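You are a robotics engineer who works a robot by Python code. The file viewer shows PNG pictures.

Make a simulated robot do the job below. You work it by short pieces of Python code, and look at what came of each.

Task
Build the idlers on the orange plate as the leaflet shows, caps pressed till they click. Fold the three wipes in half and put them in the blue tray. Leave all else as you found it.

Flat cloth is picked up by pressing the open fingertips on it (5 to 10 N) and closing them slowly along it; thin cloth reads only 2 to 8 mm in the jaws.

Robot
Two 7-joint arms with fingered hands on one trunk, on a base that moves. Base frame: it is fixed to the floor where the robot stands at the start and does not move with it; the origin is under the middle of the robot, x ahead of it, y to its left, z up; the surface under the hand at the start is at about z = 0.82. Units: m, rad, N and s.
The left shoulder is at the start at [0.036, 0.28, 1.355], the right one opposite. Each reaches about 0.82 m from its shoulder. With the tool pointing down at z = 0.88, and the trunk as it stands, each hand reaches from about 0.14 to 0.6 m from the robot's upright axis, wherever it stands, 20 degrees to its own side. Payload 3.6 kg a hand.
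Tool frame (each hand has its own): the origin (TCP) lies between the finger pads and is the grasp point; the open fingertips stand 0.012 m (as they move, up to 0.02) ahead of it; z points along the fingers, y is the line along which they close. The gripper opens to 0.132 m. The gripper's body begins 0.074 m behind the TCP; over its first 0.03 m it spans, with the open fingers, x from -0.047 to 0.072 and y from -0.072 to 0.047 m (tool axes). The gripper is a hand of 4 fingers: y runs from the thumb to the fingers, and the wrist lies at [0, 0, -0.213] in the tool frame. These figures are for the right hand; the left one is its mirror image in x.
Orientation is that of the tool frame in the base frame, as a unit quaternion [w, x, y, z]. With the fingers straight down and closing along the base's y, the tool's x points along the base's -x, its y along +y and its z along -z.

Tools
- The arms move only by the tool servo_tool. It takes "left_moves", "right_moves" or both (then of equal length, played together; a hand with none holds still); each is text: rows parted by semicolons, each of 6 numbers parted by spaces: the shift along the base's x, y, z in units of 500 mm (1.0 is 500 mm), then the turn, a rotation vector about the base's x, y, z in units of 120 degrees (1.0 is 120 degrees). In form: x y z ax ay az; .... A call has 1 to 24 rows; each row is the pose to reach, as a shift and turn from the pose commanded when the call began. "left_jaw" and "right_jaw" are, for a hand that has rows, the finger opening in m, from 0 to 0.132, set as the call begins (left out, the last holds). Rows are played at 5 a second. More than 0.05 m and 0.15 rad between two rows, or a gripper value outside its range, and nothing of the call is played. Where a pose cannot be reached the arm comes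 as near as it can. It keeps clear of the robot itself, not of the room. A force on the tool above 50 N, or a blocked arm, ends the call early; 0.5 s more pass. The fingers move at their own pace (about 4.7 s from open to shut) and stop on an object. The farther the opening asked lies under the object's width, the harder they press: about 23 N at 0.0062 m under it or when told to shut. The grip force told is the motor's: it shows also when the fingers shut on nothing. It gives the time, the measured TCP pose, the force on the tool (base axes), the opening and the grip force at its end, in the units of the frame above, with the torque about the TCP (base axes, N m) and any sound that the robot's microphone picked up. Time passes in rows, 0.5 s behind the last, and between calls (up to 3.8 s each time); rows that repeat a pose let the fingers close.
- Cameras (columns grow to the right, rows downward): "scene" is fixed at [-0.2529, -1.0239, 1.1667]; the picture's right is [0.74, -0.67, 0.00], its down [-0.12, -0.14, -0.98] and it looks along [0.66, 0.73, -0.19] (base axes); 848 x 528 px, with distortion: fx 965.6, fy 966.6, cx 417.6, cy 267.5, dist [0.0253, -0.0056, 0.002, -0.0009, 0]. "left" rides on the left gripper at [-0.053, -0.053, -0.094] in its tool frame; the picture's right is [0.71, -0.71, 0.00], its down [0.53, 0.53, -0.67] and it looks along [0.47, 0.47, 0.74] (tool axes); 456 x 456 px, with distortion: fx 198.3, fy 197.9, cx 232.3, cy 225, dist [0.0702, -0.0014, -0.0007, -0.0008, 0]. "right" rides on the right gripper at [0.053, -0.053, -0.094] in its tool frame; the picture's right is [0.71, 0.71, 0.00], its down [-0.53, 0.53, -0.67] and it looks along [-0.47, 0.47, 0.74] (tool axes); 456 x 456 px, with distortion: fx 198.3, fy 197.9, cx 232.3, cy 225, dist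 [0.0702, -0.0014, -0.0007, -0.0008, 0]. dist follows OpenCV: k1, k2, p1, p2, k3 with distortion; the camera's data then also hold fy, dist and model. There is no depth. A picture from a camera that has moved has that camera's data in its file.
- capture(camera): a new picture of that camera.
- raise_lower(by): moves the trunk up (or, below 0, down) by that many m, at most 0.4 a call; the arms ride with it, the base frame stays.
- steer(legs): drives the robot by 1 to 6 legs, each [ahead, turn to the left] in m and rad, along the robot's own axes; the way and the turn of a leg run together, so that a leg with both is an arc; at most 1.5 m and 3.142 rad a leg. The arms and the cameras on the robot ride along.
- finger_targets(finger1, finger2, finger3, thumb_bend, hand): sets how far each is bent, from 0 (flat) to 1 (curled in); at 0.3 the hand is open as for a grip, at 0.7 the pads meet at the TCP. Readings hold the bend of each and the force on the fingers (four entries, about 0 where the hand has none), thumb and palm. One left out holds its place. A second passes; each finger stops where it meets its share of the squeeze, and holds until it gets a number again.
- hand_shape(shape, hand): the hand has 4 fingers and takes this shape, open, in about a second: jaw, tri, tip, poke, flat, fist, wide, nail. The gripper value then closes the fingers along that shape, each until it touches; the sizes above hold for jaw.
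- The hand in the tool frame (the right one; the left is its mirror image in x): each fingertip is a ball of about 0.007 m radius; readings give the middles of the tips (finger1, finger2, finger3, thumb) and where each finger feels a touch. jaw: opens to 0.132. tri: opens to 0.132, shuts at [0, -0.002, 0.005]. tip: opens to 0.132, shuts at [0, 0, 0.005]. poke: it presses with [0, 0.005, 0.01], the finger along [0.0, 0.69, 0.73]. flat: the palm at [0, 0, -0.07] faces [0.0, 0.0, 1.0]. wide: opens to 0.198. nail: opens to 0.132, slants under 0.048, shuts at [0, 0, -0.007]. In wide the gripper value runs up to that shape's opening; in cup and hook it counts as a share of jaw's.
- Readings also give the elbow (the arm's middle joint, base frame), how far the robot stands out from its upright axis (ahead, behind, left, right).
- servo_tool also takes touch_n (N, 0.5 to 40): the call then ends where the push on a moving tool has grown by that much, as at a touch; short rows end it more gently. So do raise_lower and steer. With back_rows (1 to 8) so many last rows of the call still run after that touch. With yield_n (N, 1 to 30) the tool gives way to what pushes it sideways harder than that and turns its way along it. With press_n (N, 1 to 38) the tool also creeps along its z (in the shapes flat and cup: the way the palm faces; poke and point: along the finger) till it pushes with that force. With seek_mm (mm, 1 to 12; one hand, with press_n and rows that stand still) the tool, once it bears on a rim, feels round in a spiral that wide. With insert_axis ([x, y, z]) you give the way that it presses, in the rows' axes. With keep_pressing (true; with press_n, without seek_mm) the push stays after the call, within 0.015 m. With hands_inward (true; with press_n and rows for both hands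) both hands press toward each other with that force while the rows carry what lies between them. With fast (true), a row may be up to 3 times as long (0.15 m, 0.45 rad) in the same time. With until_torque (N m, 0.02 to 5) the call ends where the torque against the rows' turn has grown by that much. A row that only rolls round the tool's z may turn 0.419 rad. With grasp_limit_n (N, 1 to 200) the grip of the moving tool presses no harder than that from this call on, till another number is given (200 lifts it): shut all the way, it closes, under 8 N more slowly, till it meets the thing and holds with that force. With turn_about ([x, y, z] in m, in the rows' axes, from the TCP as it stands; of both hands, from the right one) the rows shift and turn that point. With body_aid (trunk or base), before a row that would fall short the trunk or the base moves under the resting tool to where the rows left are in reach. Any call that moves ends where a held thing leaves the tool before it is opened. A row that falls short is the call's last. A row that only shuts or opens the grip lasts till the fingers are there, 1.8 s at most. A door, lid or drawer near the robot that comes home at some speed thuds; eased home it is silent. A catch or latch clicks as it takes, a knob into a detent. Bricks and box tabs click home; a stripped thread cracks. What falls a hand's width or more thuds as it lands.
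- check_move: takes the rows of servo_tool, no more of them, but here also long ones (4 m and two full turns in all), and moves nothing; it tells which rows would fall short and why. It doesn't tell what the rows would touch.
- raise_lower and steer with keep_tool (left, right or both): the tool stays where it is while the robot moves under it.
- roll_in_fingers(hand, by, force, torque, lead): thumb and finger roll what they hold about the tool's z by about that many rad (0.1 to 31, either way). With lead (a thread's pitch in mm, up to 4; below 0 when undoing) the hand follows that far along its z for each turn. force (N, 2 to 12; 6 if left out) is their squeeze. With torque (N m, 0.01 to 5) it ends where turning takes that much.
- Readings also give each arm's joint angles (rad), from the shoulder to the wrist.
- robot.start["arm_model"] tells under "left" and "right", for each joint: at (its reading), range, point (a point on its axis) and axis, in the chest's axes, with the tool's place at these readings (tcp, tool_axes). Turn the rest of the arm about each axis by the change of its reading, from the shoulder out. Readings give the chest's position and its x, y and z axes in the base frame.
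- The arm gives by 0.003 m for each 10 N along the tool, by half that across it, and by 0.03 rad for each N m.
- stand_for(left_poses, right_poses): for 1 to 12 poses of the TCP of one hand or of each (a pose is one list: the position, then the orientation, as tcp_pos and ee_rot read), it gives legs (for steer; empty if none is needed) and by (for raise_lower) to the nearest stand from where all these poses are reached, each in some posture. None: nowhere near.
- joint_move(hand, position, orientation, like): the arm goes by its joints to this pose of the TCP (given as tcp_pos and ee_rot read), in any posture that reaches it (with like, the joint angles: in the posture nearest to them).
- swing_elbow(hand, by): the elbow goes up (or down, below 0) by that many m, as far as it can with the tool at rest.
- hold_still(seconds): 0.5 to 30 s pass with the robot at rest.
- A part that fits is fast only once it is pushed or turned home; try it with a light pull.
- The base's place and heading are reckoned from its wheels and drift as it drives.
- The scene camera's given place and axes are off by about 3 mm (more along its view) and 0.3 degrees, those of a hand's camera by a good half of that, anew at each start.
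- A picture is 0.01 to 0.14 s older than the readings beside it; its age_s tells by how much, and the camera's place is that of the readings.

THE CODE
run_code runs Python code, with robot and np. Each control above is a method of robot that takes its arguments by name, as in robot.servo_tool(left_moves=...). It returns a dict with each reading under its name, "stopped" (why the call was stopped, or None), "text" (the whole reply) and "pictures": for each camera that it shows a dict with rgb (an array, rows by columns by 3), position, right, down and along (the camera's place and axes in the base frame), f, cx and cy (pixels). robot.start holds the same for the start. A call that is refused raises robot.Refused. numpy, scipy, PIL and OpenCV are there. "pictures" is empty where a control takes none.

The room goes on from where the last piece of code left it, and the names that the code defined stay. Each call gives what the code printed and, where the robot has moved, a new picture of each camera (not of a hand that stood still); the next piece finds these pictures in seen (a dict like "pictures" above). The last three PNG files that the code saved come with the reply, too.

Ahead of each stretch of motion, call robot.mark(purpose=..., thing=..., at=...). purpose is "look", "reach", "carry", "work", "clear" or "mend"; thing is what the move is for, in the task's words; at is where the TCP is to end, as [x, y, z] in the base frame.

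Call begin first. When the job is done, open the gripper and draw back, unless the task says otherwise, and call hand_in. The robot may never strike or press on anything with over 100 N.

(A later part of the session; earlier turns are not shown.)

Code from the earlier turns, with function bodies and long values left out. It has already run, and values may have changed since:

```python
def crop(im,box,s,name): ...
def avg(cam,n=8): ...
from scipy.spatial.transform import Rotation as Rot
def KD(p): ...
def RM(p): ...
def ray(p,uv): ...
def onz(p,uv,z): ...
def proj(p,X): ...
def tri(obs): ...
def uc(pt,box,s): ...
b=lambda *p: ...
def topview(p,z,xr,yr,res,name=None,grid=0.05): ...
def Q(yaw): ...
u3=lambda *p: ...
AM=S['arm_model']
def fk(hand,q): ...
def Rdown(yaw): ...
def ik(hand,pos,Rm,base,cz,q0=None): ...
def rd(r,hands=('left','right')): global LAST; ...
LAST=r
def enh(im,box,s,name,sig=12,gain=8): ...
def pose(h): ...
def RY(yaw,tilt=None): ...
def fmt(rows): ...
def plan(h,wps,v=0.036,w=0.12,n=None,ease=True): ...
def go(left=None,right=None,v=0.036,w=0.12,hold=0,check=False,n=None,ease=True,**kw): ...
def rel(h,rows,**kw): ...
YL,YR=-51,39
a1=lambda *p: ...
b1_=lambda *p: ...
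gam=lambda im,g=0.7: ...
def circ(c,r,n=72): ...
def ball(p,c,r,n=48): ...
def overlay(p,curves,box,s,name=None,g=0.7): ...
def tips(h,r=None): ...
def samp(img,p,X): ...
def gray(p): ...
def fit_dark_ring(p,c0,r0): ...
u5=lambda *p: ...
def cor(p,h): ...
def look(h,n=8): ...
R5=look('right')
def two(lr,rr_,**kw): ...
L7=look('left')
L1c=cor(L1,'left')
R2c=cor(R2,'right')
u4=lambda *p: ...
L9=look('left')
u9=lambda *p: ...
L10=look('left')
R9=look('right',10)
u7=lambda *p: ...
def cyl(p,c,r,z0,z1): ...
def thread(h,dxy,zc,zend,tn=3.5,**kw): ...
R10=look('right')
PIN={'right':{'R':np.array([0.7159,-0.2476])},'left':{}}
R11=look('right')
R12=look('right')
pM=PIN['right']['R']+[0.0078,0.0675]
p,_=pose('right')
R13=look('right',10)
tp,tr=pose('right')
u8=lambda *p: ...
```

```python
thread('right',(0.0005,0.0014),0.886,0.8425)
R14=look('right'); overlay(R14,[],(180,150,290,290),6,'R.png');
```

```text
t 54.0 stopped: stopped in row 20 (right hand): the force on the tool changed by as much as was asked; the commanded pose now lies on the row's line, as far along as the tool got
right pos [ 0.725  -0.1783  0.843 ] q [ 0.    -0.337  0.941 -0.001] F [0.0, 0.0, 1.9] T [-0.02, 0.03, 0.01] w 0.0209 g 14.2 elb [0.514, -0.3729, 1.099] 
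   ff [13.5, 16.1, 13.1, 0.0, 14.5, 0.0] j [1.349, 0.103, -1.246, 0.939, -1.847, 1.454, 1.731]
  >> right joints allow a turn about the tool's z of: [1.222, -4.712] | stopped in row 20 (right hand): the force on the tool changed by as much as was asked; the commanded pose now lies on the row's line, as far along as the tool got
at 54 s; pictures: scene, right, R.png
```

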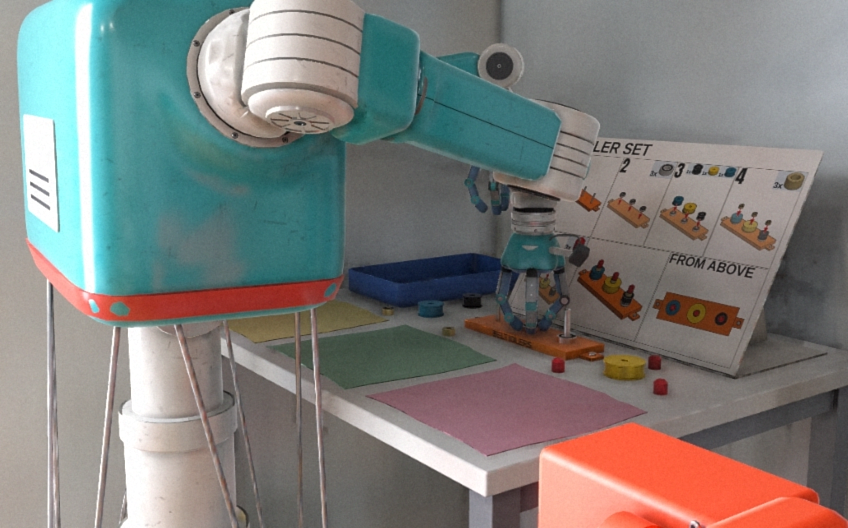

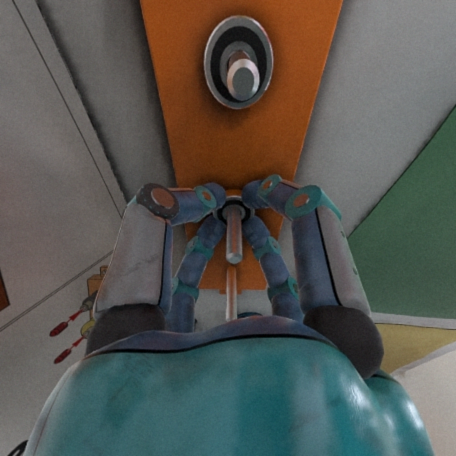

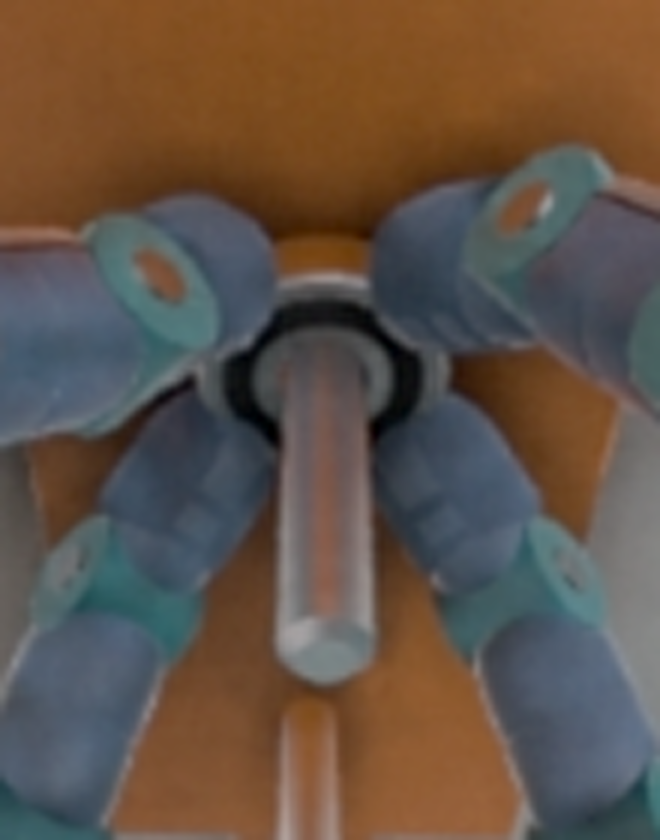

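```python
PIN['right']['M']=np.array([0.725,-0.1783])
u6=lambda *p:uc(p,(170,130),6)
yel=onz(R5,u6(318,826),0.837); print('yellow',yel,onz(R2c,u4(1002,645),0.837),tri([(R5,u6(318,826)),(R2c,u4(1002,645))]))
robot.mark(purpose='clear',thing='bearing',at=[0.725,-0.178,0.90])
rel('right',[[0,0,0]],right_jaw=0.036)
robot.mark(purpose='reach',thing='yellow pulley',at=[yel[0],yel[1],0.88])
p,_=pose('right')
go(right=[(p+[0,0,0.025],None),(p+[-0.004,-0.003,0.055],None),([0.70,-0.27,0.91],None),([yel[0],yel[1],0.885],RY(YR))],v=0.03)
# leaflet's left edge from two left-camera views
def plane(p,u,v): 
    o,d1=ray(p,u); _,d2=ray(p,v); n=np.cross(d1,d2); return n/np.linalg.norm(n),o
u10=lambda *p:uc(p,(0,0),4); u5z=lambda *p:uc(p,(0,0),5)
P1=plane(L10,u10(1050,283),u10(0,662)); P2=plane(L9,u5z(1087,334),u5z(0,598)); P3=plane(L1c,b1_(587,498),b1_(0,420))
print('corner',tri([(L10,u10(1050,283)),(L9,u5z(1087,334)),(L1c,b1_(587,498))]))
for A,B in ((P1,P3),(P2,P3),(P1,P2)):
    print([np.linalg.solve(np.array([A[0],B[0],[0,0,1]]),[A[0]@A[1],B[0]@B[1],z]) for z in (0.83,0.9,0.95,1.0)])
ZL=0.817
b3,_,_=fit_dark_ring(L10,onz(L10,u10(617,557),ZL+0.0075),0.0086); print('b3',b3,'sp3',onz(L10,u10(781,480),ZL+0.01),'black',onz(L10,u10(1101,566),ZL+0.018),'teal',onz(L10,(360,123),ZL+0.018),'sp2',onz(L10,(394,151),ZL+0.01))
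print('tray rim',[onz(L9,u9(*q),ZL+0.038) for q in ((290,540),(700,500),(1030,470),(1065,490),(997,790),(410,830))])
```

```text
yellow [ 0.6838 -0.363   0.837 ] [ 0.6833 -0.3626  0.837 ] (array([ 0.6835, -0.3623,  0.8365]), [0.0002, 0.0002])
t 55.2 stopped: None
right pos [ 0.7245 -0.1784  0.843 ] q [ 0.001 -0.337  0.941 -0.002] F [0.1, 0.3, 0.7] T [-0.04, 0.03, 0.0] w 0.0374 g 0.1 elb [0.5141, -0.3741, 1.0991] 
   ff [0.1, 0.1, 0.1, 0.0, 0.1, 0.0] j [1.347, 0.105, -1.248, 0.944, -1.848, 1.456, 1.735]
  >> right joints allow a turn about the tool's z of: [1.222, -4.712]
t 57.8 stopped: None
right pos [ 0.6838 -0.3637  0.8848] q [ 0.001 -0.332  0.943 -0.001] F [0.2, 0.3, 0.2] T [-0.05, 0.04, 0.0] w 0.0371 g 0.1 elb [0.4621, -0.5501, 1.1179] 
   ff [0.0, 0.0, 0.1, 0.1, 0.0, 0.0] j [1.223, 0.688, -1.175, 1.504, -1.78, 1.525, 1.695]
  >> right joints allow a turn about the tool's z of: [1.571, -4.712]
corner (array([ 0.8119, -0.0397,  0.817 ]), [0.0006, 0.0016, 0.0022])
[array([ 0.8143, -0.0412,  0.83  ]), array([ 0.8537, -0.0463,  0.9   ]), array([ 0.8818, -0.0499,  0.95  ]), array([ 0.9099, -0.0535,  1.    ])]
[array([ 0.8143, -0.0412,  0.83  ]), array([ 0.8541, -0.0461,  0.9   ]), array([ 0.8825, -0.0495,  0.95  ]), array([ 0.9108, -0.053 ,  1.    ])]
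[array([ 0.8145, -0.0412,  0.83  ]), array([ 0.856 , -0.0461,  0.9   ]), array([ 0.8855, -0.0496,  0.95  ]), array([ 0.9151, -0.0531,  1.    ])]
b3 [ 0.9447 -0.0062  0.8245] sp3 [ 0.8896 -0.0165  0.827 ] black [0.8071 0.0224 0.835 ] teal [0.7196 0.0256 0.835 ] sp2 [0.6717 0.0712 0.827 ]
tray rim [array([0.9535, 0.0561, 0.855 ]), array([0.8208, 0.071 , 0.855 ]), array([0.7208, 0.0846, 0.855 ]), array([0.71  , 0.0943, 0.855 ]), array([0.7267, 0.2413, 0.855 ]), array([0.9877, 0.2093, 0.855 ])]
at 58 s; pictures: scene, right
```

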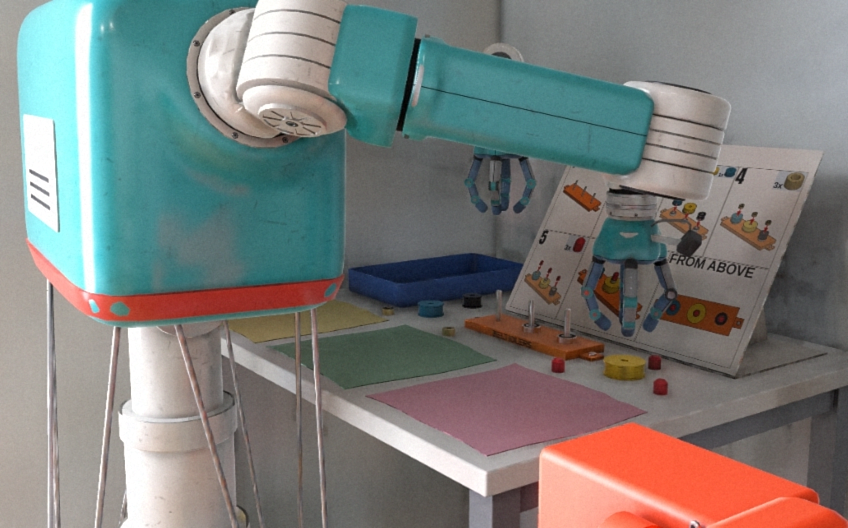

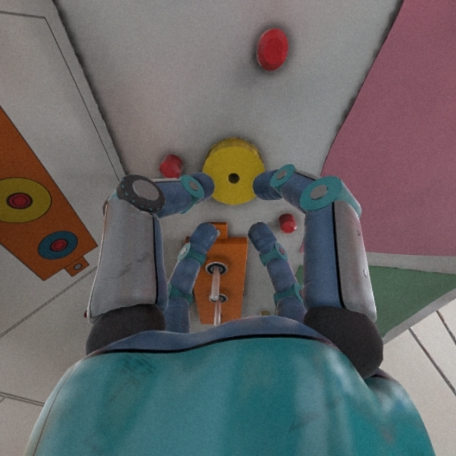

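```python
def hand_spheres(h,w,cam=True):
    sx=1 if h=='right' else -1; out=[]; r=w/2+0.007
    kn=0.040+0.25*w if w<0.07 else 0.0575+0.02*(w-0.07); dj=min(r+0.0127,max(r,kn)+0.0)
    chain=np.array([[0.036,-0.076,0.009],[kn,-0.035,0.0085],[dj,-0.008,0.0085],[r,0.005,0.007]])
    for k,d in enumerate(([sx,0],[0,1],[-sx,0],[0,-1])):
        for i in range(3):
            for t in np.linspace(0,1,5)[(0 if i==0 else 1):]:
                c=chain[i]*(1-t)+chain[i+1]*t; out.append([d[0]*c[0],d[1]*c[0],c[1],c[2],k if (i==2) else 4])
    for z,rad in ((-0.08,0.047),(-0.095,0.047),(-0.11,0.043),(-0.13,0.038),(-0.15,0.036),(-0.17,0.038)):
        for t in np.linspace(0,2*np.pi,16,endpoint=False): out.append([(rad-0.008)*np.cos(t),(rad-0.008)*np.sin(t),z,0.008,5])
    out.append([0,0,-0.213,0.055,6])
    if cam: out.append([sx*0.060,-0.060,-0.104,0.022,7])
    return np.array(out)
E0=np.array([0.807,-0.040,0.817]); EU=np.array([0.0962,-0.012,0.17]); EU/=np.linalg.norm(EU); EW=np.array([-0.1149,-0.9934,0]); EW-=EU*(EW@EU); EW/=np.linalg.norm(EW)
TR=np.array([[0.708,0.086],[0.985,0.0525],[1.003,0.208],[0.726,0.242]])
def segd(P,a,b,z0,z1):
    d=b-a; t=np.clip((P[:,:2]-a)@d/(d@d),0,1); dh=np.linalg.norm(P[:,:2]-a-t[:,None]*d,axis=1); return np.hypot(dh,np.maximum(0,P[:,2]-z1))
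def cyld(P,c,r,z1): return np.hypot(np.maximum(0,np.linalg.norm(P[:,:2]-c[:2],axis=1)-r),np.maximum(0,P[:,2]-z1))
OBJ={'sp3':((0.8896,-0.0165),0.0085,0.827),'black':((0.807,0.022),0.015,0.835),'teal':((0.7196,0.0256),0.02,0.835),'sp2':((0.6717,0.071),0.0085,0.827)}
def clear(h,p,R,w,objs=None):
    H=hand_spheres(h,w); P=p+R.apply(H[:,:3]); rad=H[:,3]; o={}
    q=P-E0; a_=np.clip(q@EU,0,0.305); b_=np.clip(q@EW,0,0.42); d=np.linalg.norm(q-a_[:,None]*EU-b_[:,None]*EW,axis=1)-rad; o['leaf']=d
    o['tray']=np.min([segd(P,TR[i],TR[(i+1)%4],0,0.856) for i in range(4)],0)-rad
    o['table']=P[:,2]-rad-ZL; o['wall']=0.325-0.112*(P[:,0]-0.64)-P[:,1]-rad
    for k,(c,r,z1) in (OBJ if objs is None else objs).items(): o[k]=cyld(P,np.array(c),r,z1)-rad
    return {k:(round(float(v.min())*1000),int(H[v.argmin(),4])) for k,v in o.items()}
def Rtilt(az,tilt,yaw):
    "wrist leans toward azimuth az (deg) by tilt"
    ax=np.array([-np.sin(np.radians(az)),np.cos(np.radians(az)),0]); return Rot.from_rotvec(ax*np.radians(tilt))*RY(yaw)
def fork(xy,z,az,tilt,w):
    R=Rtilt(az,tilt,az-315); r=w/2+0.007; m=R.apply([-r/2,-r/2,0.005]); return np.array([xy[0],xy[1],z+0.007])-m,R
def chest():
    return np.array(LAST['chest position']),np.array(LAST['chest axes'])
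def wristd(h,p,R):
    c,A=chest(); sh=c+A.T@np.array(AM[h]['point'][1]); w=p+R.apply([0,0,-0.213]); d=np.linalg.norm(w-sh); mid=(w+sh)/2; u=(w-sh)/d
    rad=np.sqrt(max(0,0.3005**2-(d/2)**2))+0.015; return round(d,3),round(mid[1]+rad*np.sqrt(1-u[1]**2),3)
print(chest()); W=0.02
path=[((0.86,0.012),0.93,170,8),((0.93,0.002),0.875,166,20),((0.968,-0.014),0.835,162,30),((0.968,-0.014),ZL,162,30),((0.936,0.001),ZL,164,24),((0.911,0.010),ZL,168,19),((0.89,0.0155),ZL,172,15),((0.871,0.018),ZL,173,12)]
for xy,z,az,t in path:
    p,R=fork(xy,z,az,t,W); print(p,wristd('left',p,R),clear('left',p,R,W))
for p in ([0.855,0.019,0.85],[0.855,0.019,0.829],[0.807,0.022,0.832],[0.72,0.0256,0.832],[0.672,0.071,0.829]):
    p=np.array(p); print(p,wristd('left',p,RY(-141)),clear('left',p,RY(-141),0.038))
```

```text
(array([ 0.2377, -0.0929,  1.1707]), array([[ 0.974 , -0.2256, -0.0225],
       [ 0.2256,  0.9742,  0.0001],
       [ 0.0219, -0.0052,  0.9997]]))
[0.871  0.0101 0.9436] (np.float64(0.532), np.float64(0.242)) {'leaf': (18, 4), 'tray': (85, 3), 'table': (113, 0), 'wall': (232, 6), 'sp3': (106, 0), 'black': (103, 3), 'teal': (150, 4), 'sp2': (206, 4)}
[ 0.9393 -0.0003  0.8908] (np.float64(0.563), np.float64(0.21)) {'leaf': (13, 5), 'tray': (41, 4), 'table': (58, 0), 'wall': (227, 6), 'sp3': (55, 0), 'black': (102, 4), 'teal': (130, 7), 'sp2': (181, 7)}
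[ 0.9755 -0.0164  0.8523] (np.float64(0.579), np.float64(0.186)) {'leaf': (21, 5), 'tray': (23, 4), 'table': (18, 0), 'wall': (227, 6), 'sp3': (40, 4), 'black': (51, 7), 'teal': (112, 7), 'sp2': (174, 7)}
[ 0.9755 -0.0164  0.8343] (np.float64(0.584), np.float64(0.177)) {'leaf': (23, 5), 'tray': (21, 4), 'table': (0, 0), 'wall': (227, 6), 'sp3': (27, 4), 'black': (36, 7), 'teal': (104, 7), 'sp2': (168, 7)}
[ 0.9446 -0.0015  0.8335] (np.float64(0.568), np.float64(0.207)) {'leaf': (23, 5), 'tray': (12, 4), 'table': (0, 0), 'wall': (223, 6), 'sp3': (8, 4), 'black': (38, 7), 'teal': (86, 7), 'sp2': (146, 7)}
[0.9205 0.008  0.8326] (np.float64(0.558), np.float64(0.219)) {'leaf': (20, 5), 'tray': (8, 4), 'table': (0, 0), 'wall': (224, 6), 'sp3': (-2, 0), 'black': (46, 7), 'teal': (76, 7), 'sp2': (132, 7)}
[0.9002 0.0141 0.8319] (np.float64(0.551), np.float64(0.227)) {'leaf': (19, 5), 'tray': (7, 4), 'table': (0, 0), 'wall': (225, 6), 'sp3': (2, 0), 'black': (42, 4), 'teal': (70, 7), 'sp2': (124, 7)}
[0.8816 0.0167 0.8314] (np.float64(0.543), np.float64(0.235)) {'leaf': (19, 5), 'tray': (8, 4), 'table': (0, 0), 'wall': (226, 6), 'sp3': (4, 1), 'black': (28, 4), 'teal': (67, 7), 'sp2': (116, 7)}
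[0.855 0.019 0.85 ] (np.float64(0.555), np.float64(0.221)) {'leaf': (22, 5), 'tray': (13, 4), 'table': (21, 0), 'wall': (227, 6), 'sp3': (17, 1), 'black': (14, 0), 'teal': (84, 4), 'sp2': (139, 7)}
[0.855 0.019 0.829] (np.float64(0.56), np.float64(0.216)) {'leaf': (19, 5), 'tray': (7, 4), 'table': (0, 0), 'wall': (227, 6), 'sp3': (1, 1), 'black': (9, 4), 'teal': (80, 4), 'sp2': (123, 7)}
[0.807 0.022 0.832] (np.float64(0.514), np.float64(0.261)) {'leaf': (19, 4), 'tray': (10, 4), 'table': (3, 0), 'wall': (229, 6), 'sp3': (44, 4), 'black': (4, 0), 'teal': (36, 4), 'sp2': (95, 4)}
[0.72   0.0256 0.832 ] (np.float64(0.434), np.float64(0.309)) {'leaf': (67, 4), 'tray': (17, 4), 'table': (3, 0), 'wall': (235, 6), 'sp3': (127, 4), 'black': (40, 4), 'teal': (-1, 0), 'sp2': (15, 4)}
[0.672 0.071 0.829] (np.float64(0.378), np.float64(0.361)) {'leaf': (127, 4), 'tray': (-7, 4), 'table': (0, 0), 'wall': (195, 6), 'sp3': (179, 4), 'black': (85, 4), 'teal': (0, 4), 'sp2': (10, 0)}
at 58 s; pictures: none, as the robot has not moved
```

```python
def simul(h,wps,w,v=0.036,wr=0.12,objs=None,rows=None):
    p0,r0=pose(h); rows=plan(h,wps,v,wr) if rows is None else rows; worst={}; wd=[]
    for x in rows:
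        p=p0+x[:3]; R=Rot.from_rotvec(x[3:])*r0; c=clear(h,p,R,w,objs); wd.append(wristd(h,p,R))
        for k,val in c.items():
            if k not in worst or val<worst[k]: worst[k]=val
    wd=np.array(wd); print(len(rows),'rows',worst,'d max',wd[:,0].max(),'elbow y bound',wd[:,1].max())
wps=[(np.array([0.868,0.010,0.955]),Rtilt(170,3,-105)),(np.array([0.90,0.008,0.925]),Rtilt(166,13,-140)),fork((0.94,0.0),0.862,164,25,W),fork((0.969,-0.014),0.829,160,30,W)]
simul('left',wps,0.03); go(left=wps,check=True);
```

```text
20 rows {'leaf': (15, 5), 'tray': (18, 4), 'table': (10, 0), 'wall': (222, 6), 'sp3': (34, 4), 'black': (47, 7), 'teal': (110, 7), 'sp2': (169, 7)} d max 0.582 elbow y bound 0.234
20 rows: every row is in reach
left fingertips at the last pose, as now bent (base frame): [[0.958, -0.029, 0.833], [0.987, -0.04, 0.851], [1.0, -0.006, 0.851], [0.97, 0.005, 0.833]]
at 58 s; pictures: scene
```

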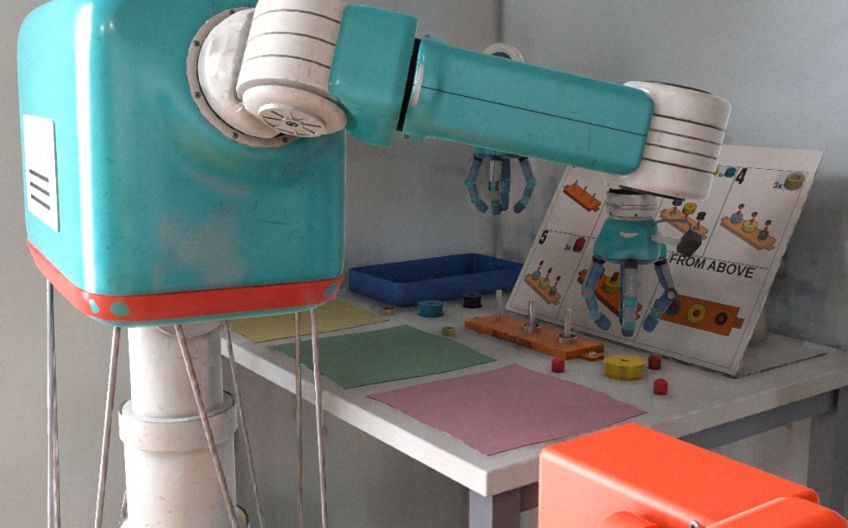

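```python
robot.mark(purpose='reach',thing='third bearing',at=list(wps[-1][0]))
go(left=wps,left_jaw=W)
L11=look('left'); print(tips('left'))
overlay(L11,[circ(b3,0.013),circ([0.8896,-0.0165,0.827],0.0085)],(100,80,380,330),4,'L.png',0.55);
```

```text
t 62.3 stopped: None
left pos [ 0.976  -0.0164  0.8457] q [0.137 0.943 0.211 0.218] F [-0.6, -0.1, 0.4] T [0.03, -0.04, 0.01] w 0.0202 g 0.0 elb [0.636, 0.1729, 1.09] 
   ff [0.0, 0.0, 0.1, 0.0, 0.0, 0.0] j [1.187, 0.513, -1.098, 0.763, 1.094, -0.909, -0.375]
  >> left joints allow a turn about the tool's z of: [2.618, -3.665]
[[ 0.9648 -0.0247  0.8353]
 [ 0.9837 -0.0324  0.8469]
 [ 0.9913 -0.0101  0.8472]
 [ 0.9728 -0.0022  0.8355]]
at 62 s; pictures: scene, left, L.png
```

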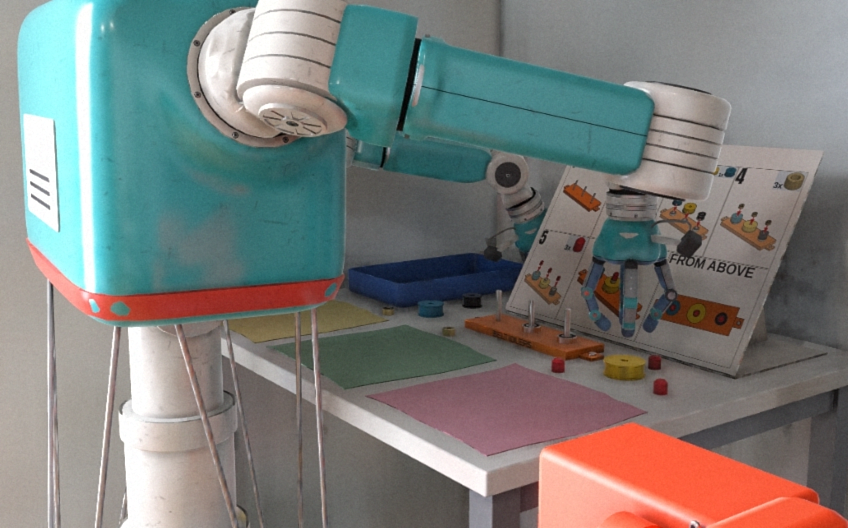

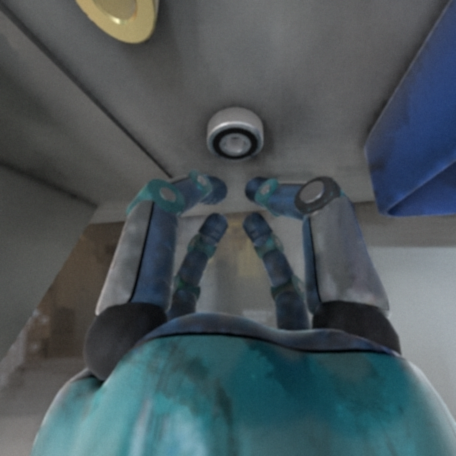

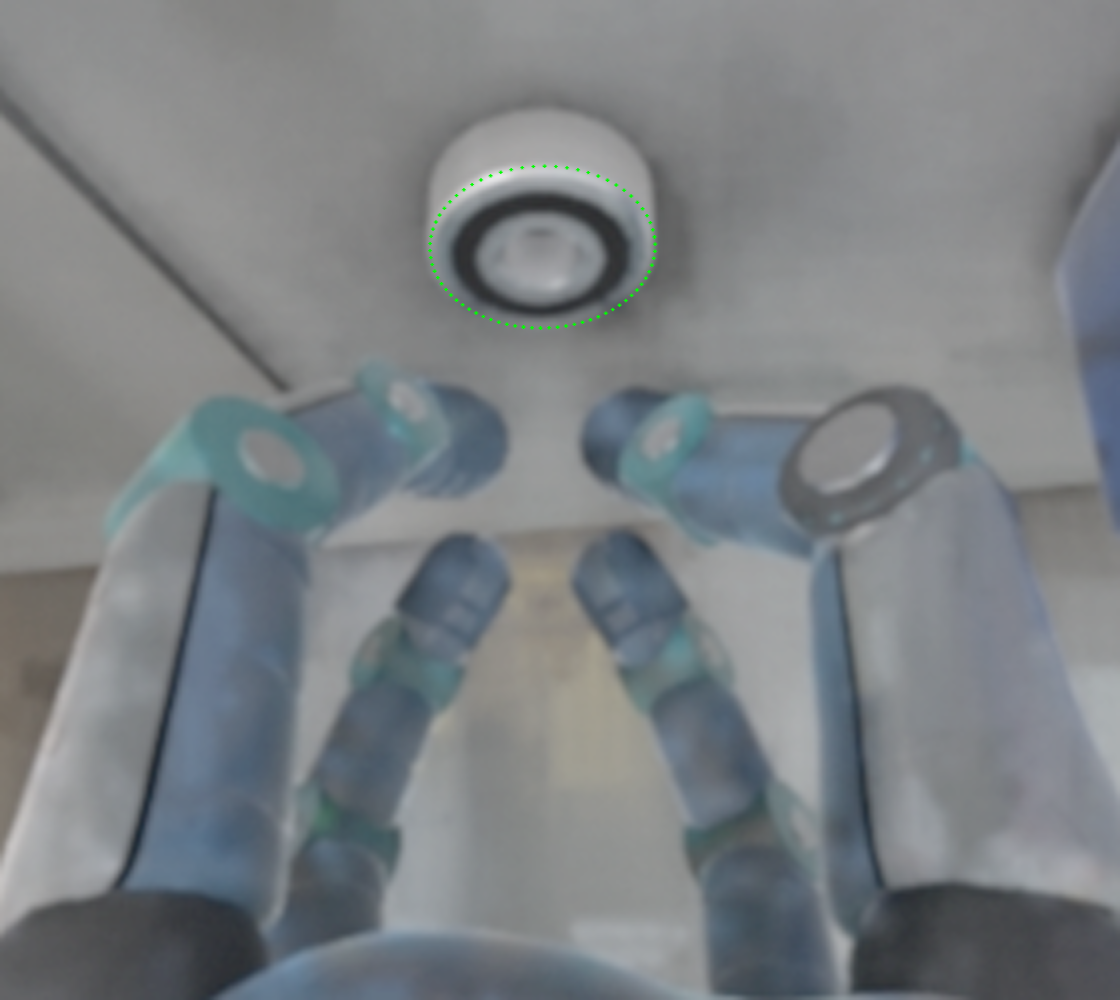

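```python
rel('left',[[0,0,-z] for z in (0.004,0.007,0.0085,0.010,0.0112,0.0124,0.0136,0.0148,0.016)],touch_n=2)
print(tips('left'))
```

```text
t 64.2 stopped: stopped in row 7 (left hand): the force on the tool changed by as much as was asked; the commanded pose now lies on the row's line, as far along as the tool got
left pos [ 0.9764 -0.0165  0.8343] q [0.137 0.943 0.211 0.218] F [-0.1, 0.1, 0.2] T [0.01, 0.02, 0.0] w 0.0202 g 0.1 elb [0.635, 0.167, 1.085] 
   ff [0.0, 0.0, 0.0, 0.0, 0.1, 0.0] j [1.176, 0.489, -1.096, 0.721, 1.094, -0.885, -0.396]
  >> left joints allow a turn about the tool's z of: [2.618, -3.665] | stopped in row 7 (left hand): the force on the tool changed by as much as was asked; the commanded pose now lies on the row's line, as far along as the tool got
[[ 0.9652 -0.0248  0.8239]
 [ 0.9841 -0.0325  0.8355]
 [ 0.9917 -0.0102  0.8358]
 [ 0.9732 -0.0023  0.8241]]
at 64 s; pictures: scene, left
```

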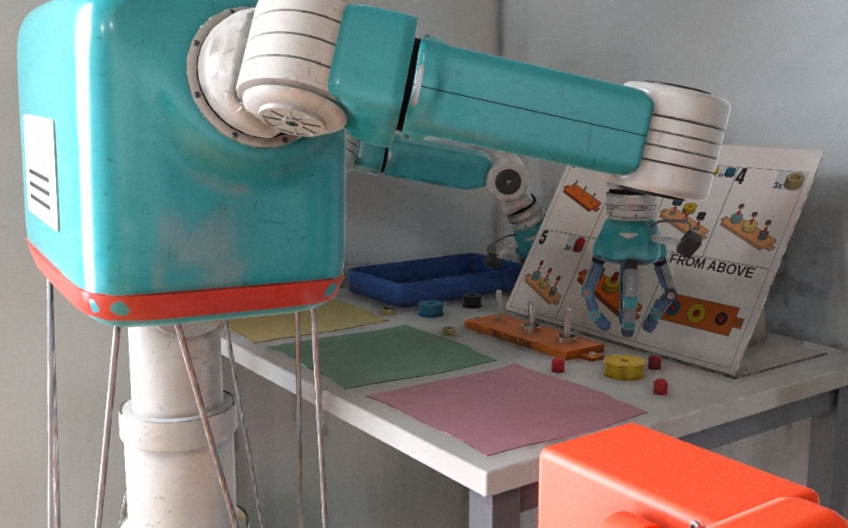

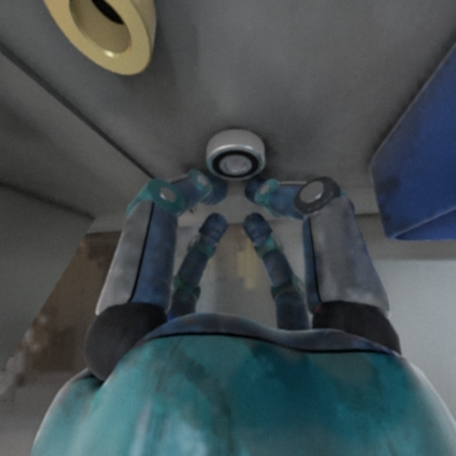

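```python
z=ZL+0.0002
wps=[fork((0.955,-0.008),z,160,27.5,W),fork((0.934,0.004),z,162,23.5,W),fork((0.911,0.0135),z,167,19,W),fork((0.89,0.018),z,171,15,W),fork((0.870,0.020),z,173,12,W)]
simul('left',wps,W,v=0.007)
robot.mark(purpose='work',thing='third bearing, drawn into reach',at=list(wps[-1][0]))
go(left=wps,v=0.007)
L12=look('left'); print(tips('left'))
overlay(L12,[],(100,60,380,310),4,'L.png',0.55);
```

```text
18 rows {'leaf': (21, 5), 'tray': (4, 4), 'table': (0, 0), 'wall': (218, 6), 'sp3': (0, 4), 'black': (27, 4), 'teal': (67, 7), 'sp2': (115, 7)} d max 0.584 elbow y bound 0.238
t 68.1 stopped: None
left pos [0.8808 0.0189 0.8315] q [0.051 0.941 0.321 0.096] F [0.4, -0.3, 0.7] T [0.02, 0.02, 0.01] w 0.0202 g 0.0 elb [0.63, 0.226, 1.086] 
   ff [0.1, 0.1, 0.0, 0.0, 0.7, 0.0] j [1.107, 0.667, -1.087, 1.138, 1.133, -1.283, -0.012]
  >> left joints allow a turn about the tool's z of: [2.967, -3.84]
[[0.8689 0.0087 0.824 ]
 [0.8915 0.0049 0.829 ]
 [0.8943 0.0283 0.8292]
 [0.8727 0.0313 0.8246]]
at 68 s; pictures: scene, left, L.png
```

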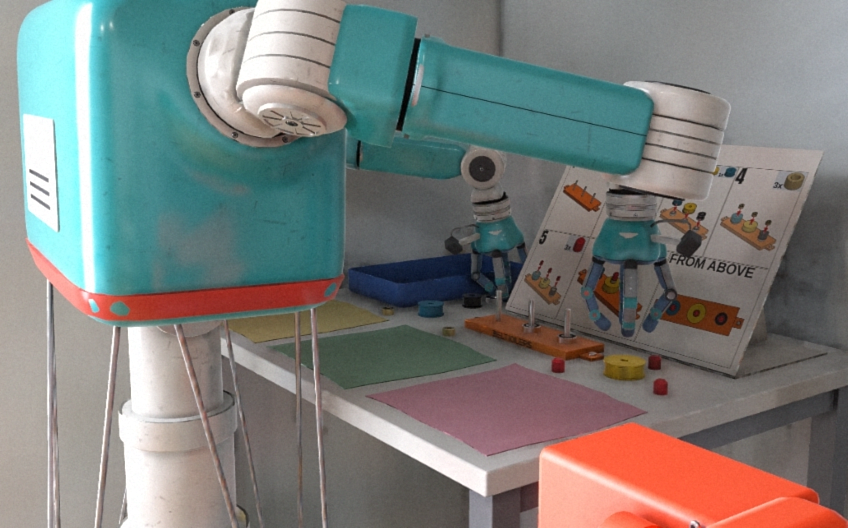

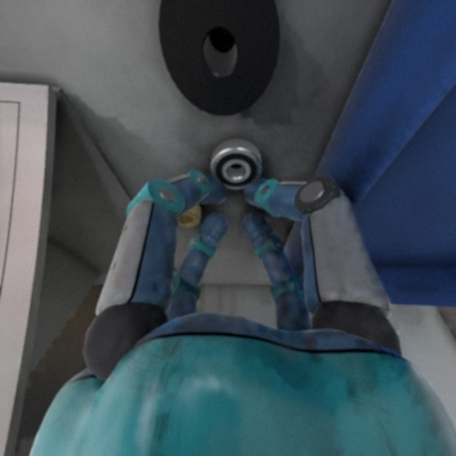

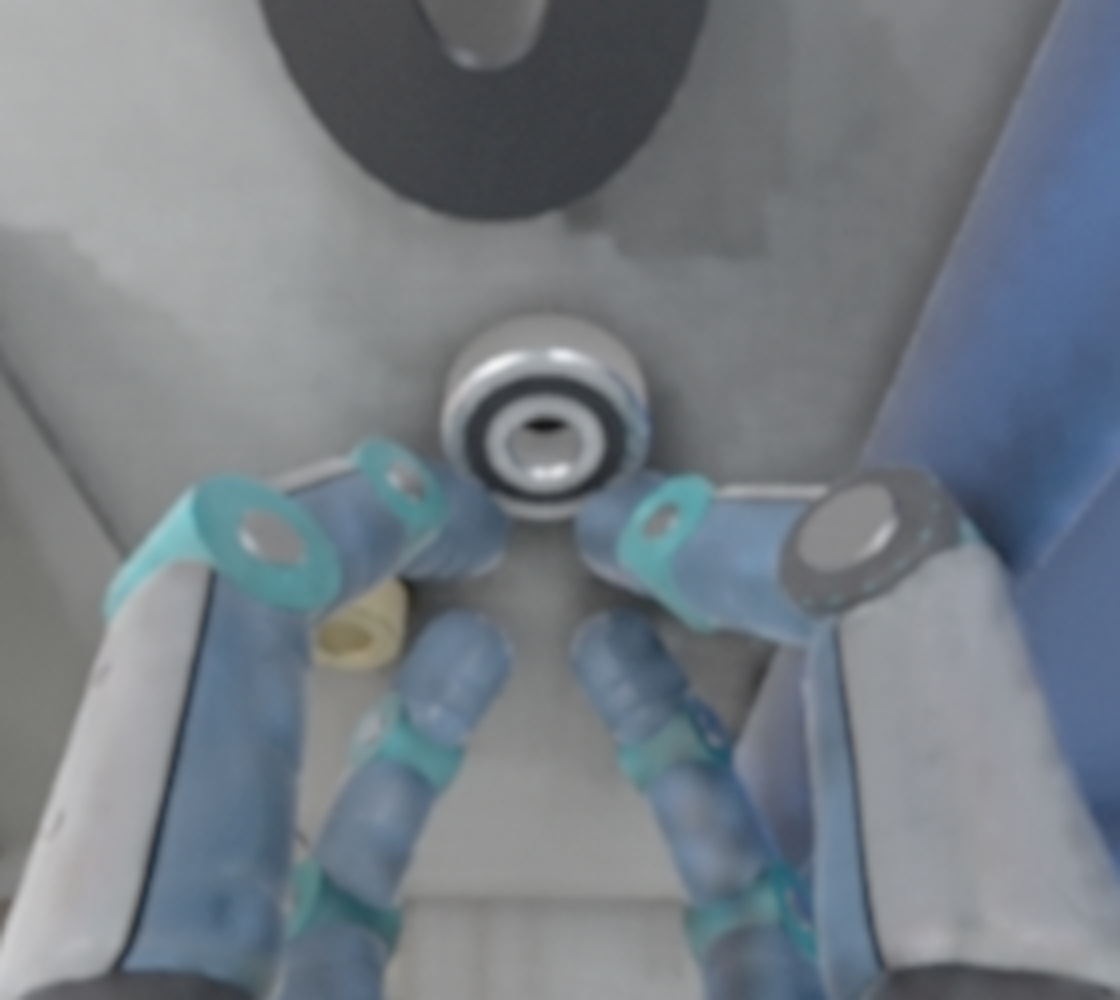

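```python
c,rr,f=fit_dark_ring(L12,onz(L12,uc((545,440),(100,60),4),ZL+0.0075),0.0088); print(c,rr,'black',onz(L12,(220,50),ZL+0.018),'sp3',onz(L12,uc((345,640),(100,60),4),ZL+0.0095))
p,R=pose('left')
wps=[(p+[0.001,0,0.012],R),(np.array([c[0]+0.008,c[1],0.852]),Rtilt(173,4,-140)),(np.array([c[0],c[1],0.843]),RY(-139))]
simul('left',wps,0.035,v=0.01); print(clear('left',np.array([c[0],c[1],0.829]),RY(-139),0.035))
robot.mark(purpose='reach',thing='third bearing',at=[c[0],c[1],0.829])
go(left=wps,v=0.01,left_jaw=0.035)
L13=look('left'); c,rr,f=fit_dark_ring(L13,c,0.0088); print(c,rr,f)
overlay(L13,[circ(c,rr)],(170,140,310,280),7,'L.png',0.6);
```

```text
[0.8554 0.0217 0.8245] 0.008938848081401742 black [0.8066 0.0229 0.835 ] sp3 [ 0.8898 -0.0156  0.8265]
7 rows {'leaf': (22, 5), 'tray': (4, 4), 'table': (4, 3), 'wall': (222, 6), 'sp3': (6, 1), 'black': (12, 0), 'teal': (71, 7), 'sp2': (117, 7)} d max 0.556 elbow y bound 0.243
{'leaf': (22, 5), 'tray': (4, 4), 'table': (0, 0), 'wall': (224, 6), 'sp3': (3, 1), 'black': (9, 4), 'teal': (81, 7), 'sp2': (123, 7)}
t 69.9 stopped: None
left pos [0.8551 0.0207 0.8429] q [-0.002  0.937  0.349 -0.003] F [-0.1, -0.1, 0.1] T [0.02, -0.01, 0.0] w 0.0356 g 0.0 elb [0.635, 0.2061, 1.0938] 
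   ff [0.1, 0.0, 0.0, 0.0, 0.0, 0.1] j [1.155, 0.616, -1.056, 1.011, 1.281, -1.48, -0.059]
  >> left joints allow a turn about the tool's z of: [2.967, -3.142]
[0.854  0.0215 0.8245] 0.00883263510697664 17.83181113227484
at 70 s; pictures: scene, left, L.png
```

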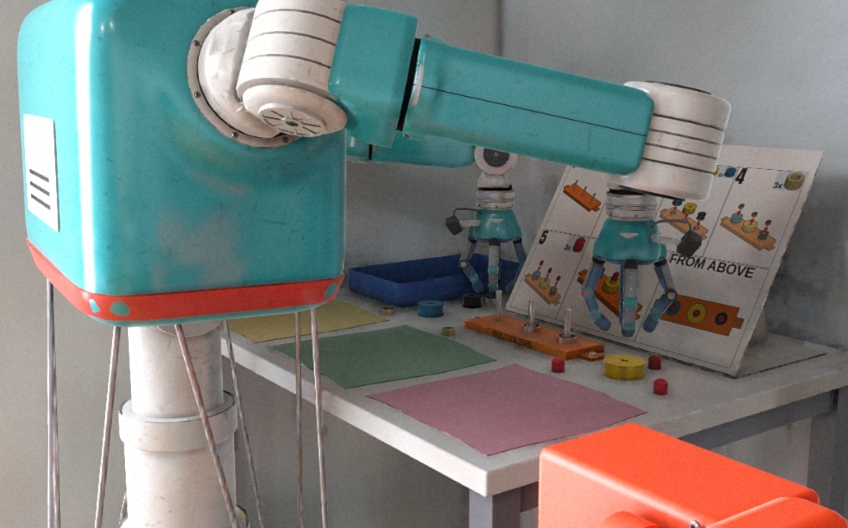

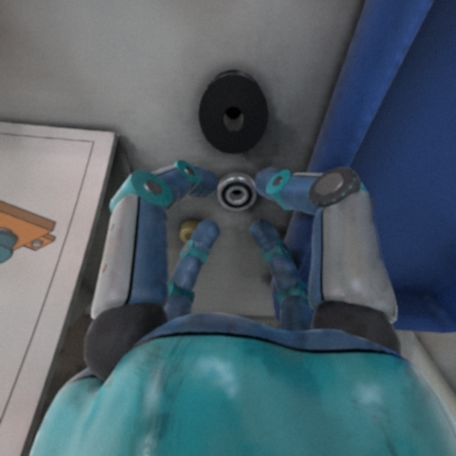

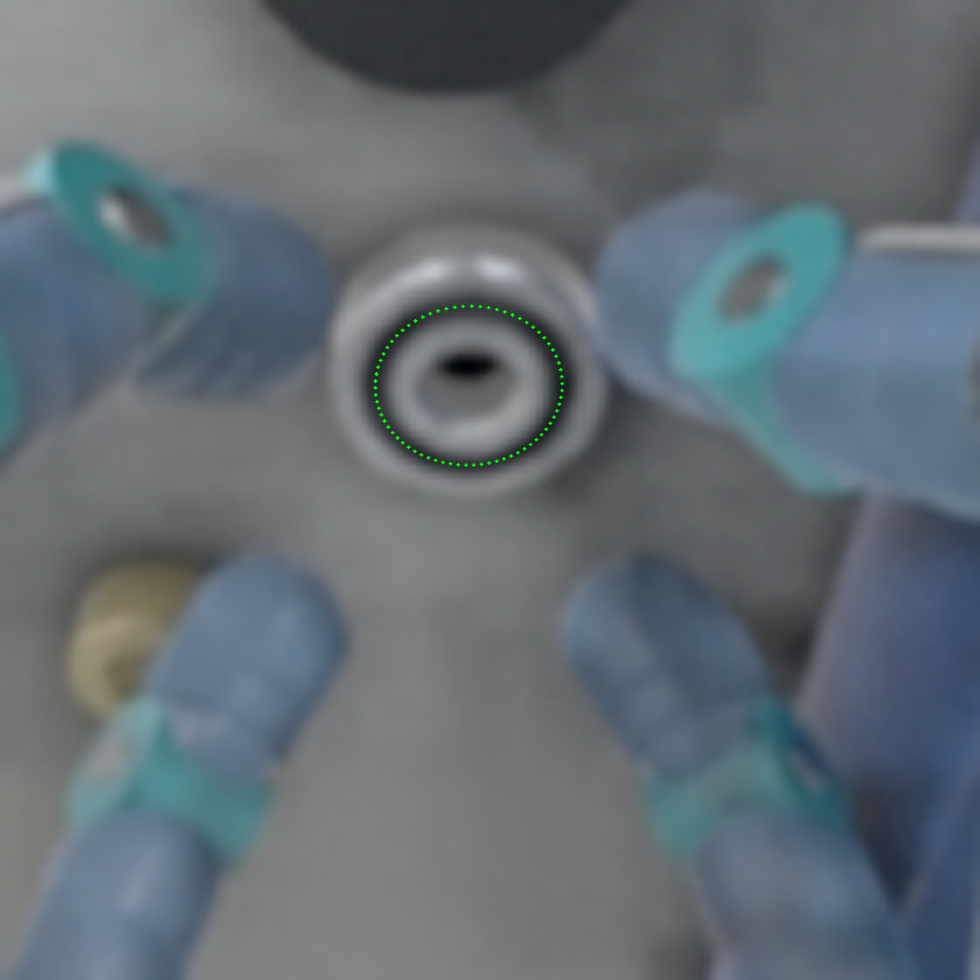

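```python
ch,_,_=fit_dark_ring(L7,[0.6323,-0.2473,0.8248],0.0088); print('held offset earlier',ch-[0.6323,-0.2473,0])
d=c[:2]-pose('left')[0][:2]
rel('left',[[d[0]*.5,d[1]*.5,-0.004],[d[0],d[1],-0.008],[d[0],d[1],-0.0115]]+[[d[0],d[1],-0.0128]]*4,press_n=4)
print(LAST['left_fingertips'])
rel('left',[[0,0,0]]*3,press_n=4,left_jaw=0.0,grasp_limit_n=14)
print(LAST['left_fingertips'],LAST.get('left_touch'))
L14=look('left'); overlay(L14,[],(170,150,300,280),7,'L.png');
```

```text
held offset earlier [-0.0009  0.0013  0.8248]
t 71.8 stopped: None
left pos [0.8541 0.0224 0.8284] q [-0.002  0.937  0.349 -0.002] F [-0.7, -0.4, 3.5] T [0.04, 0.05, 0.02] w 0.0364 g 0.0 elb [0.6329, 0.2039, 1.087] 
   ff [1.2, 0.0, 0.1, 0.0, 1.9, 0.0] j [1.136, 0.602, -1.061, 0.988, 1.269, -1.454, -0.073]
  >> left joints allow a turn about the tool's z of: [2.967, -3.142]
[[-0.0237, 0.0004, 0.0051], [-0.0002, 0.0243, 0.0041], [0.0235, -0.0007, 0.0051], [0.0004, -0.0235, 0.0046]]
t 73.6 stopped: None
left pos [0.8536 0.0228 0.8282] q [-0.003  0.937  0.349 -0.003] F [-2.5, 0.3, 3.9] T [0.09, 0.05, 0.02] w 0.0212 g 13.6 elb [0.6333, 0.204, 1.0861] 
   ff [11.6, 13.2, 12.3, 0.2, 16.7, 0.0] j [1.136, 0.6, -1.061, 0.986, 1.269, -1.456, -0.072]
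  >> left joints allow a turn about the tool's z of: [2.967, -3.142]
[[-0.0164, 0.0003, 0.0045], [-0.0005, 0.0176, 0.0042], [0.0175, -0.0003, 0.005], [0.0, -0.015, 0.0046]] [[-0.0118, -0.0001, 0.0042], [-0.0003, 0.0136, 0.0049], [0.0128, -0.0004, 0.0055], [0.0002, -0.0119, 0.0059]]
at 74 s; pictures: scene, left, L.png
```

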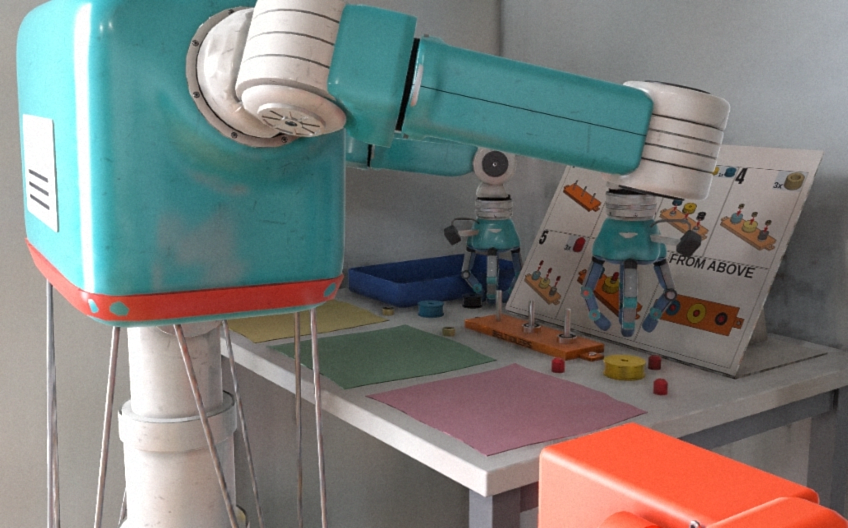

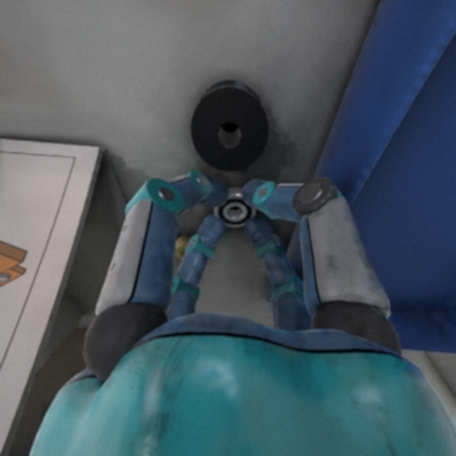

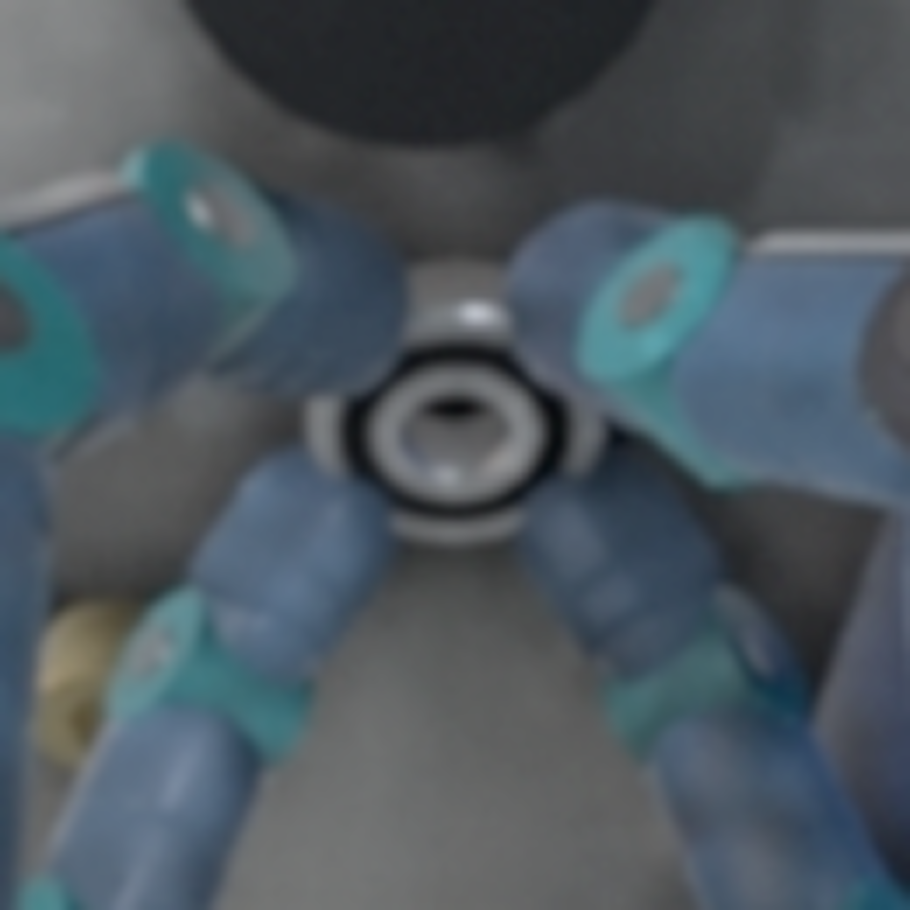

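```python
pLl=np.array([0.7295,-0.1065])
p,R=pose('left')
wps=[(p+[0,0,0.014],None),(p+[-0.006,-0.003,0.04],None),(np.array([0.825,0.003,0.892]),None),(np.array([0.785,-0.045,0.903]),None),(np.array([pLl[0],pLl[1],0.901]),RY(-141))]
simul('left',wps,0.022,v=0.014)
robot.mark(purpose='carry',thing='bearing onto the left pin',at=[pLl[0],pLl[1],0.841])
go(left=wps,v=0.014)
L15=look('left',10); tp,tr=pose('left')
ch,rr,f=fit_dark_ring(L15,tp-[0,0,0.0038],0.0088); print(ch,rr,ch-tp)
overlay(L15,cyl(L15,pLl,0.004,0.829,0.873)+[circ(ch,rr)],(200,140,270,240),11,'L.png');
```

```text
20 rows {'leaf': (12, 4), 'tray': (7, 4), 'table': (6, 1), 'wall': (224, 6), 'sp3': (12, 4), 'black': (9, 0), 'teal': (78, 3), 'sp2': (127, 7)} d max 0.558 elbow y bound 0.239
t 78.2 stopped: None
left pos [ 0.7299 -0.1066  0.8993] q [0.002 0.941 0.338 0.   ] F [0.1, 0.1, -0.1] T [-0.01, 0.03, 0.0] w 0.0212 g 14.4 elb [0.6391, 0.1691, 1.0981] 
   ff [10.7, 13.1, 12.2, 0.1, 13.4, 0.1] j [1.208, 0.51, -1.059, 1.475, 1.265, -1.655, 0.469]
  >> left joints allow a turn about the tool's z of: [3.491, -2.618]
[ 0.7313 -0.1077  0.8955] 0.008774948701567423 [ 0.0014 -0.0011 -0.0038]
at 78 s; pictures: scene, left, L.png
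```

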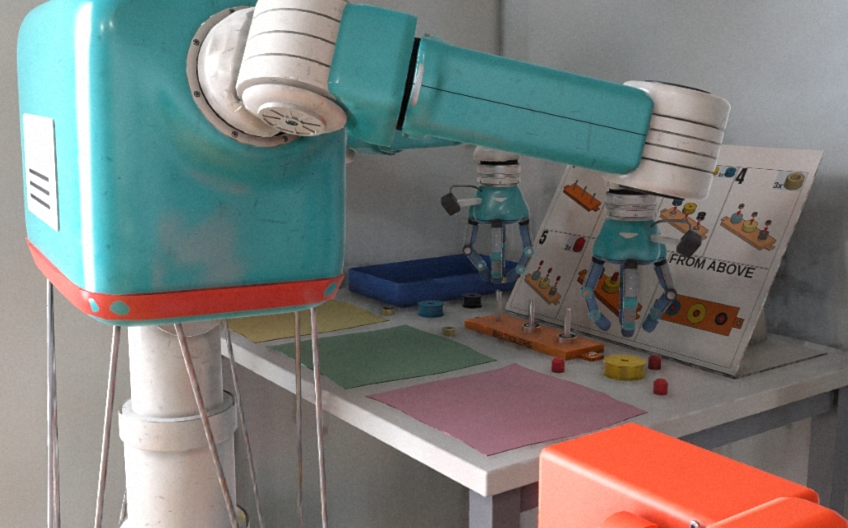

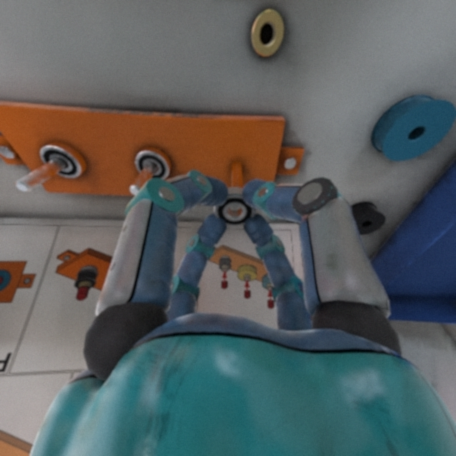

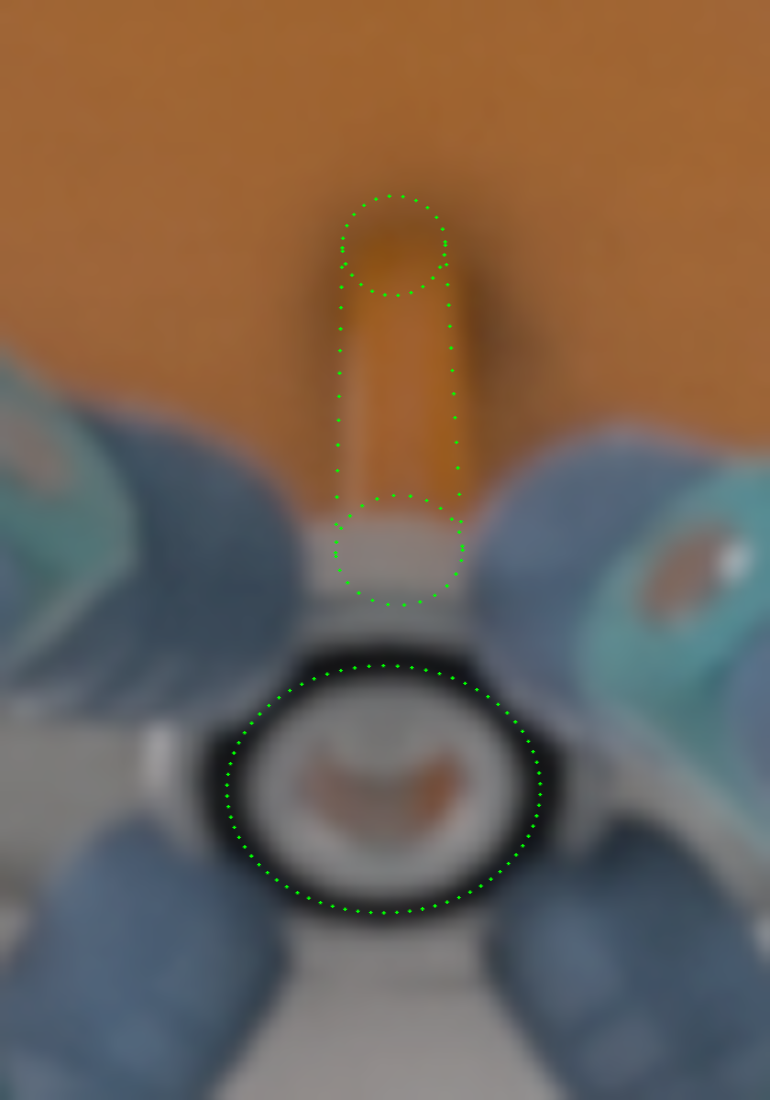

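```python
for zz in (0.835,0.8365,0.838):
    m,_,_=fit_dark_ring(L15,onz(L15,(152,165),zz),0.0088); r_,_,_=fit_dark_ring(L15,onz(L15,(60,163),zz),0.0088); print(zz,m,r_,np.linalg.norm(m-r_),2*m-r_)
print('base edge',onz(L15,uc((402,250),(200,140),11),0.829))
topview(L15,0.829,(0.67,0.79),(-0.22,-0.04),0.00015,'a.png',0.01)
topview(R13,0.831,(0.665,0.785),(-0.29,-0.11),0.00015,'b.png',0.01);
```

```text
0.835 [ 0.7251 -0.1759  0.835 ] [ 0.7169 -0.2457  0.835 ] 0.07020392516866253 [ 0.7333 -0.1062  0.835 ]
0.8365 [ 0.7244 -0.1752  0.8365] [ 0.7163 -0.2443  0.8365] 0.06953251764988393 [ 0.7326 -0.1062  0.8365]
0.838 [ 0.7238 -0.1745  0.838 ] [ 0.7157 -0.2429  0.838 ] 0.06886839145015577 [ 0.7318 -0.1061  0.838 ]
base edge [ 0.7299 -0.1059  0.829 ]
at 78 s; pictures: a.png, b.png
```

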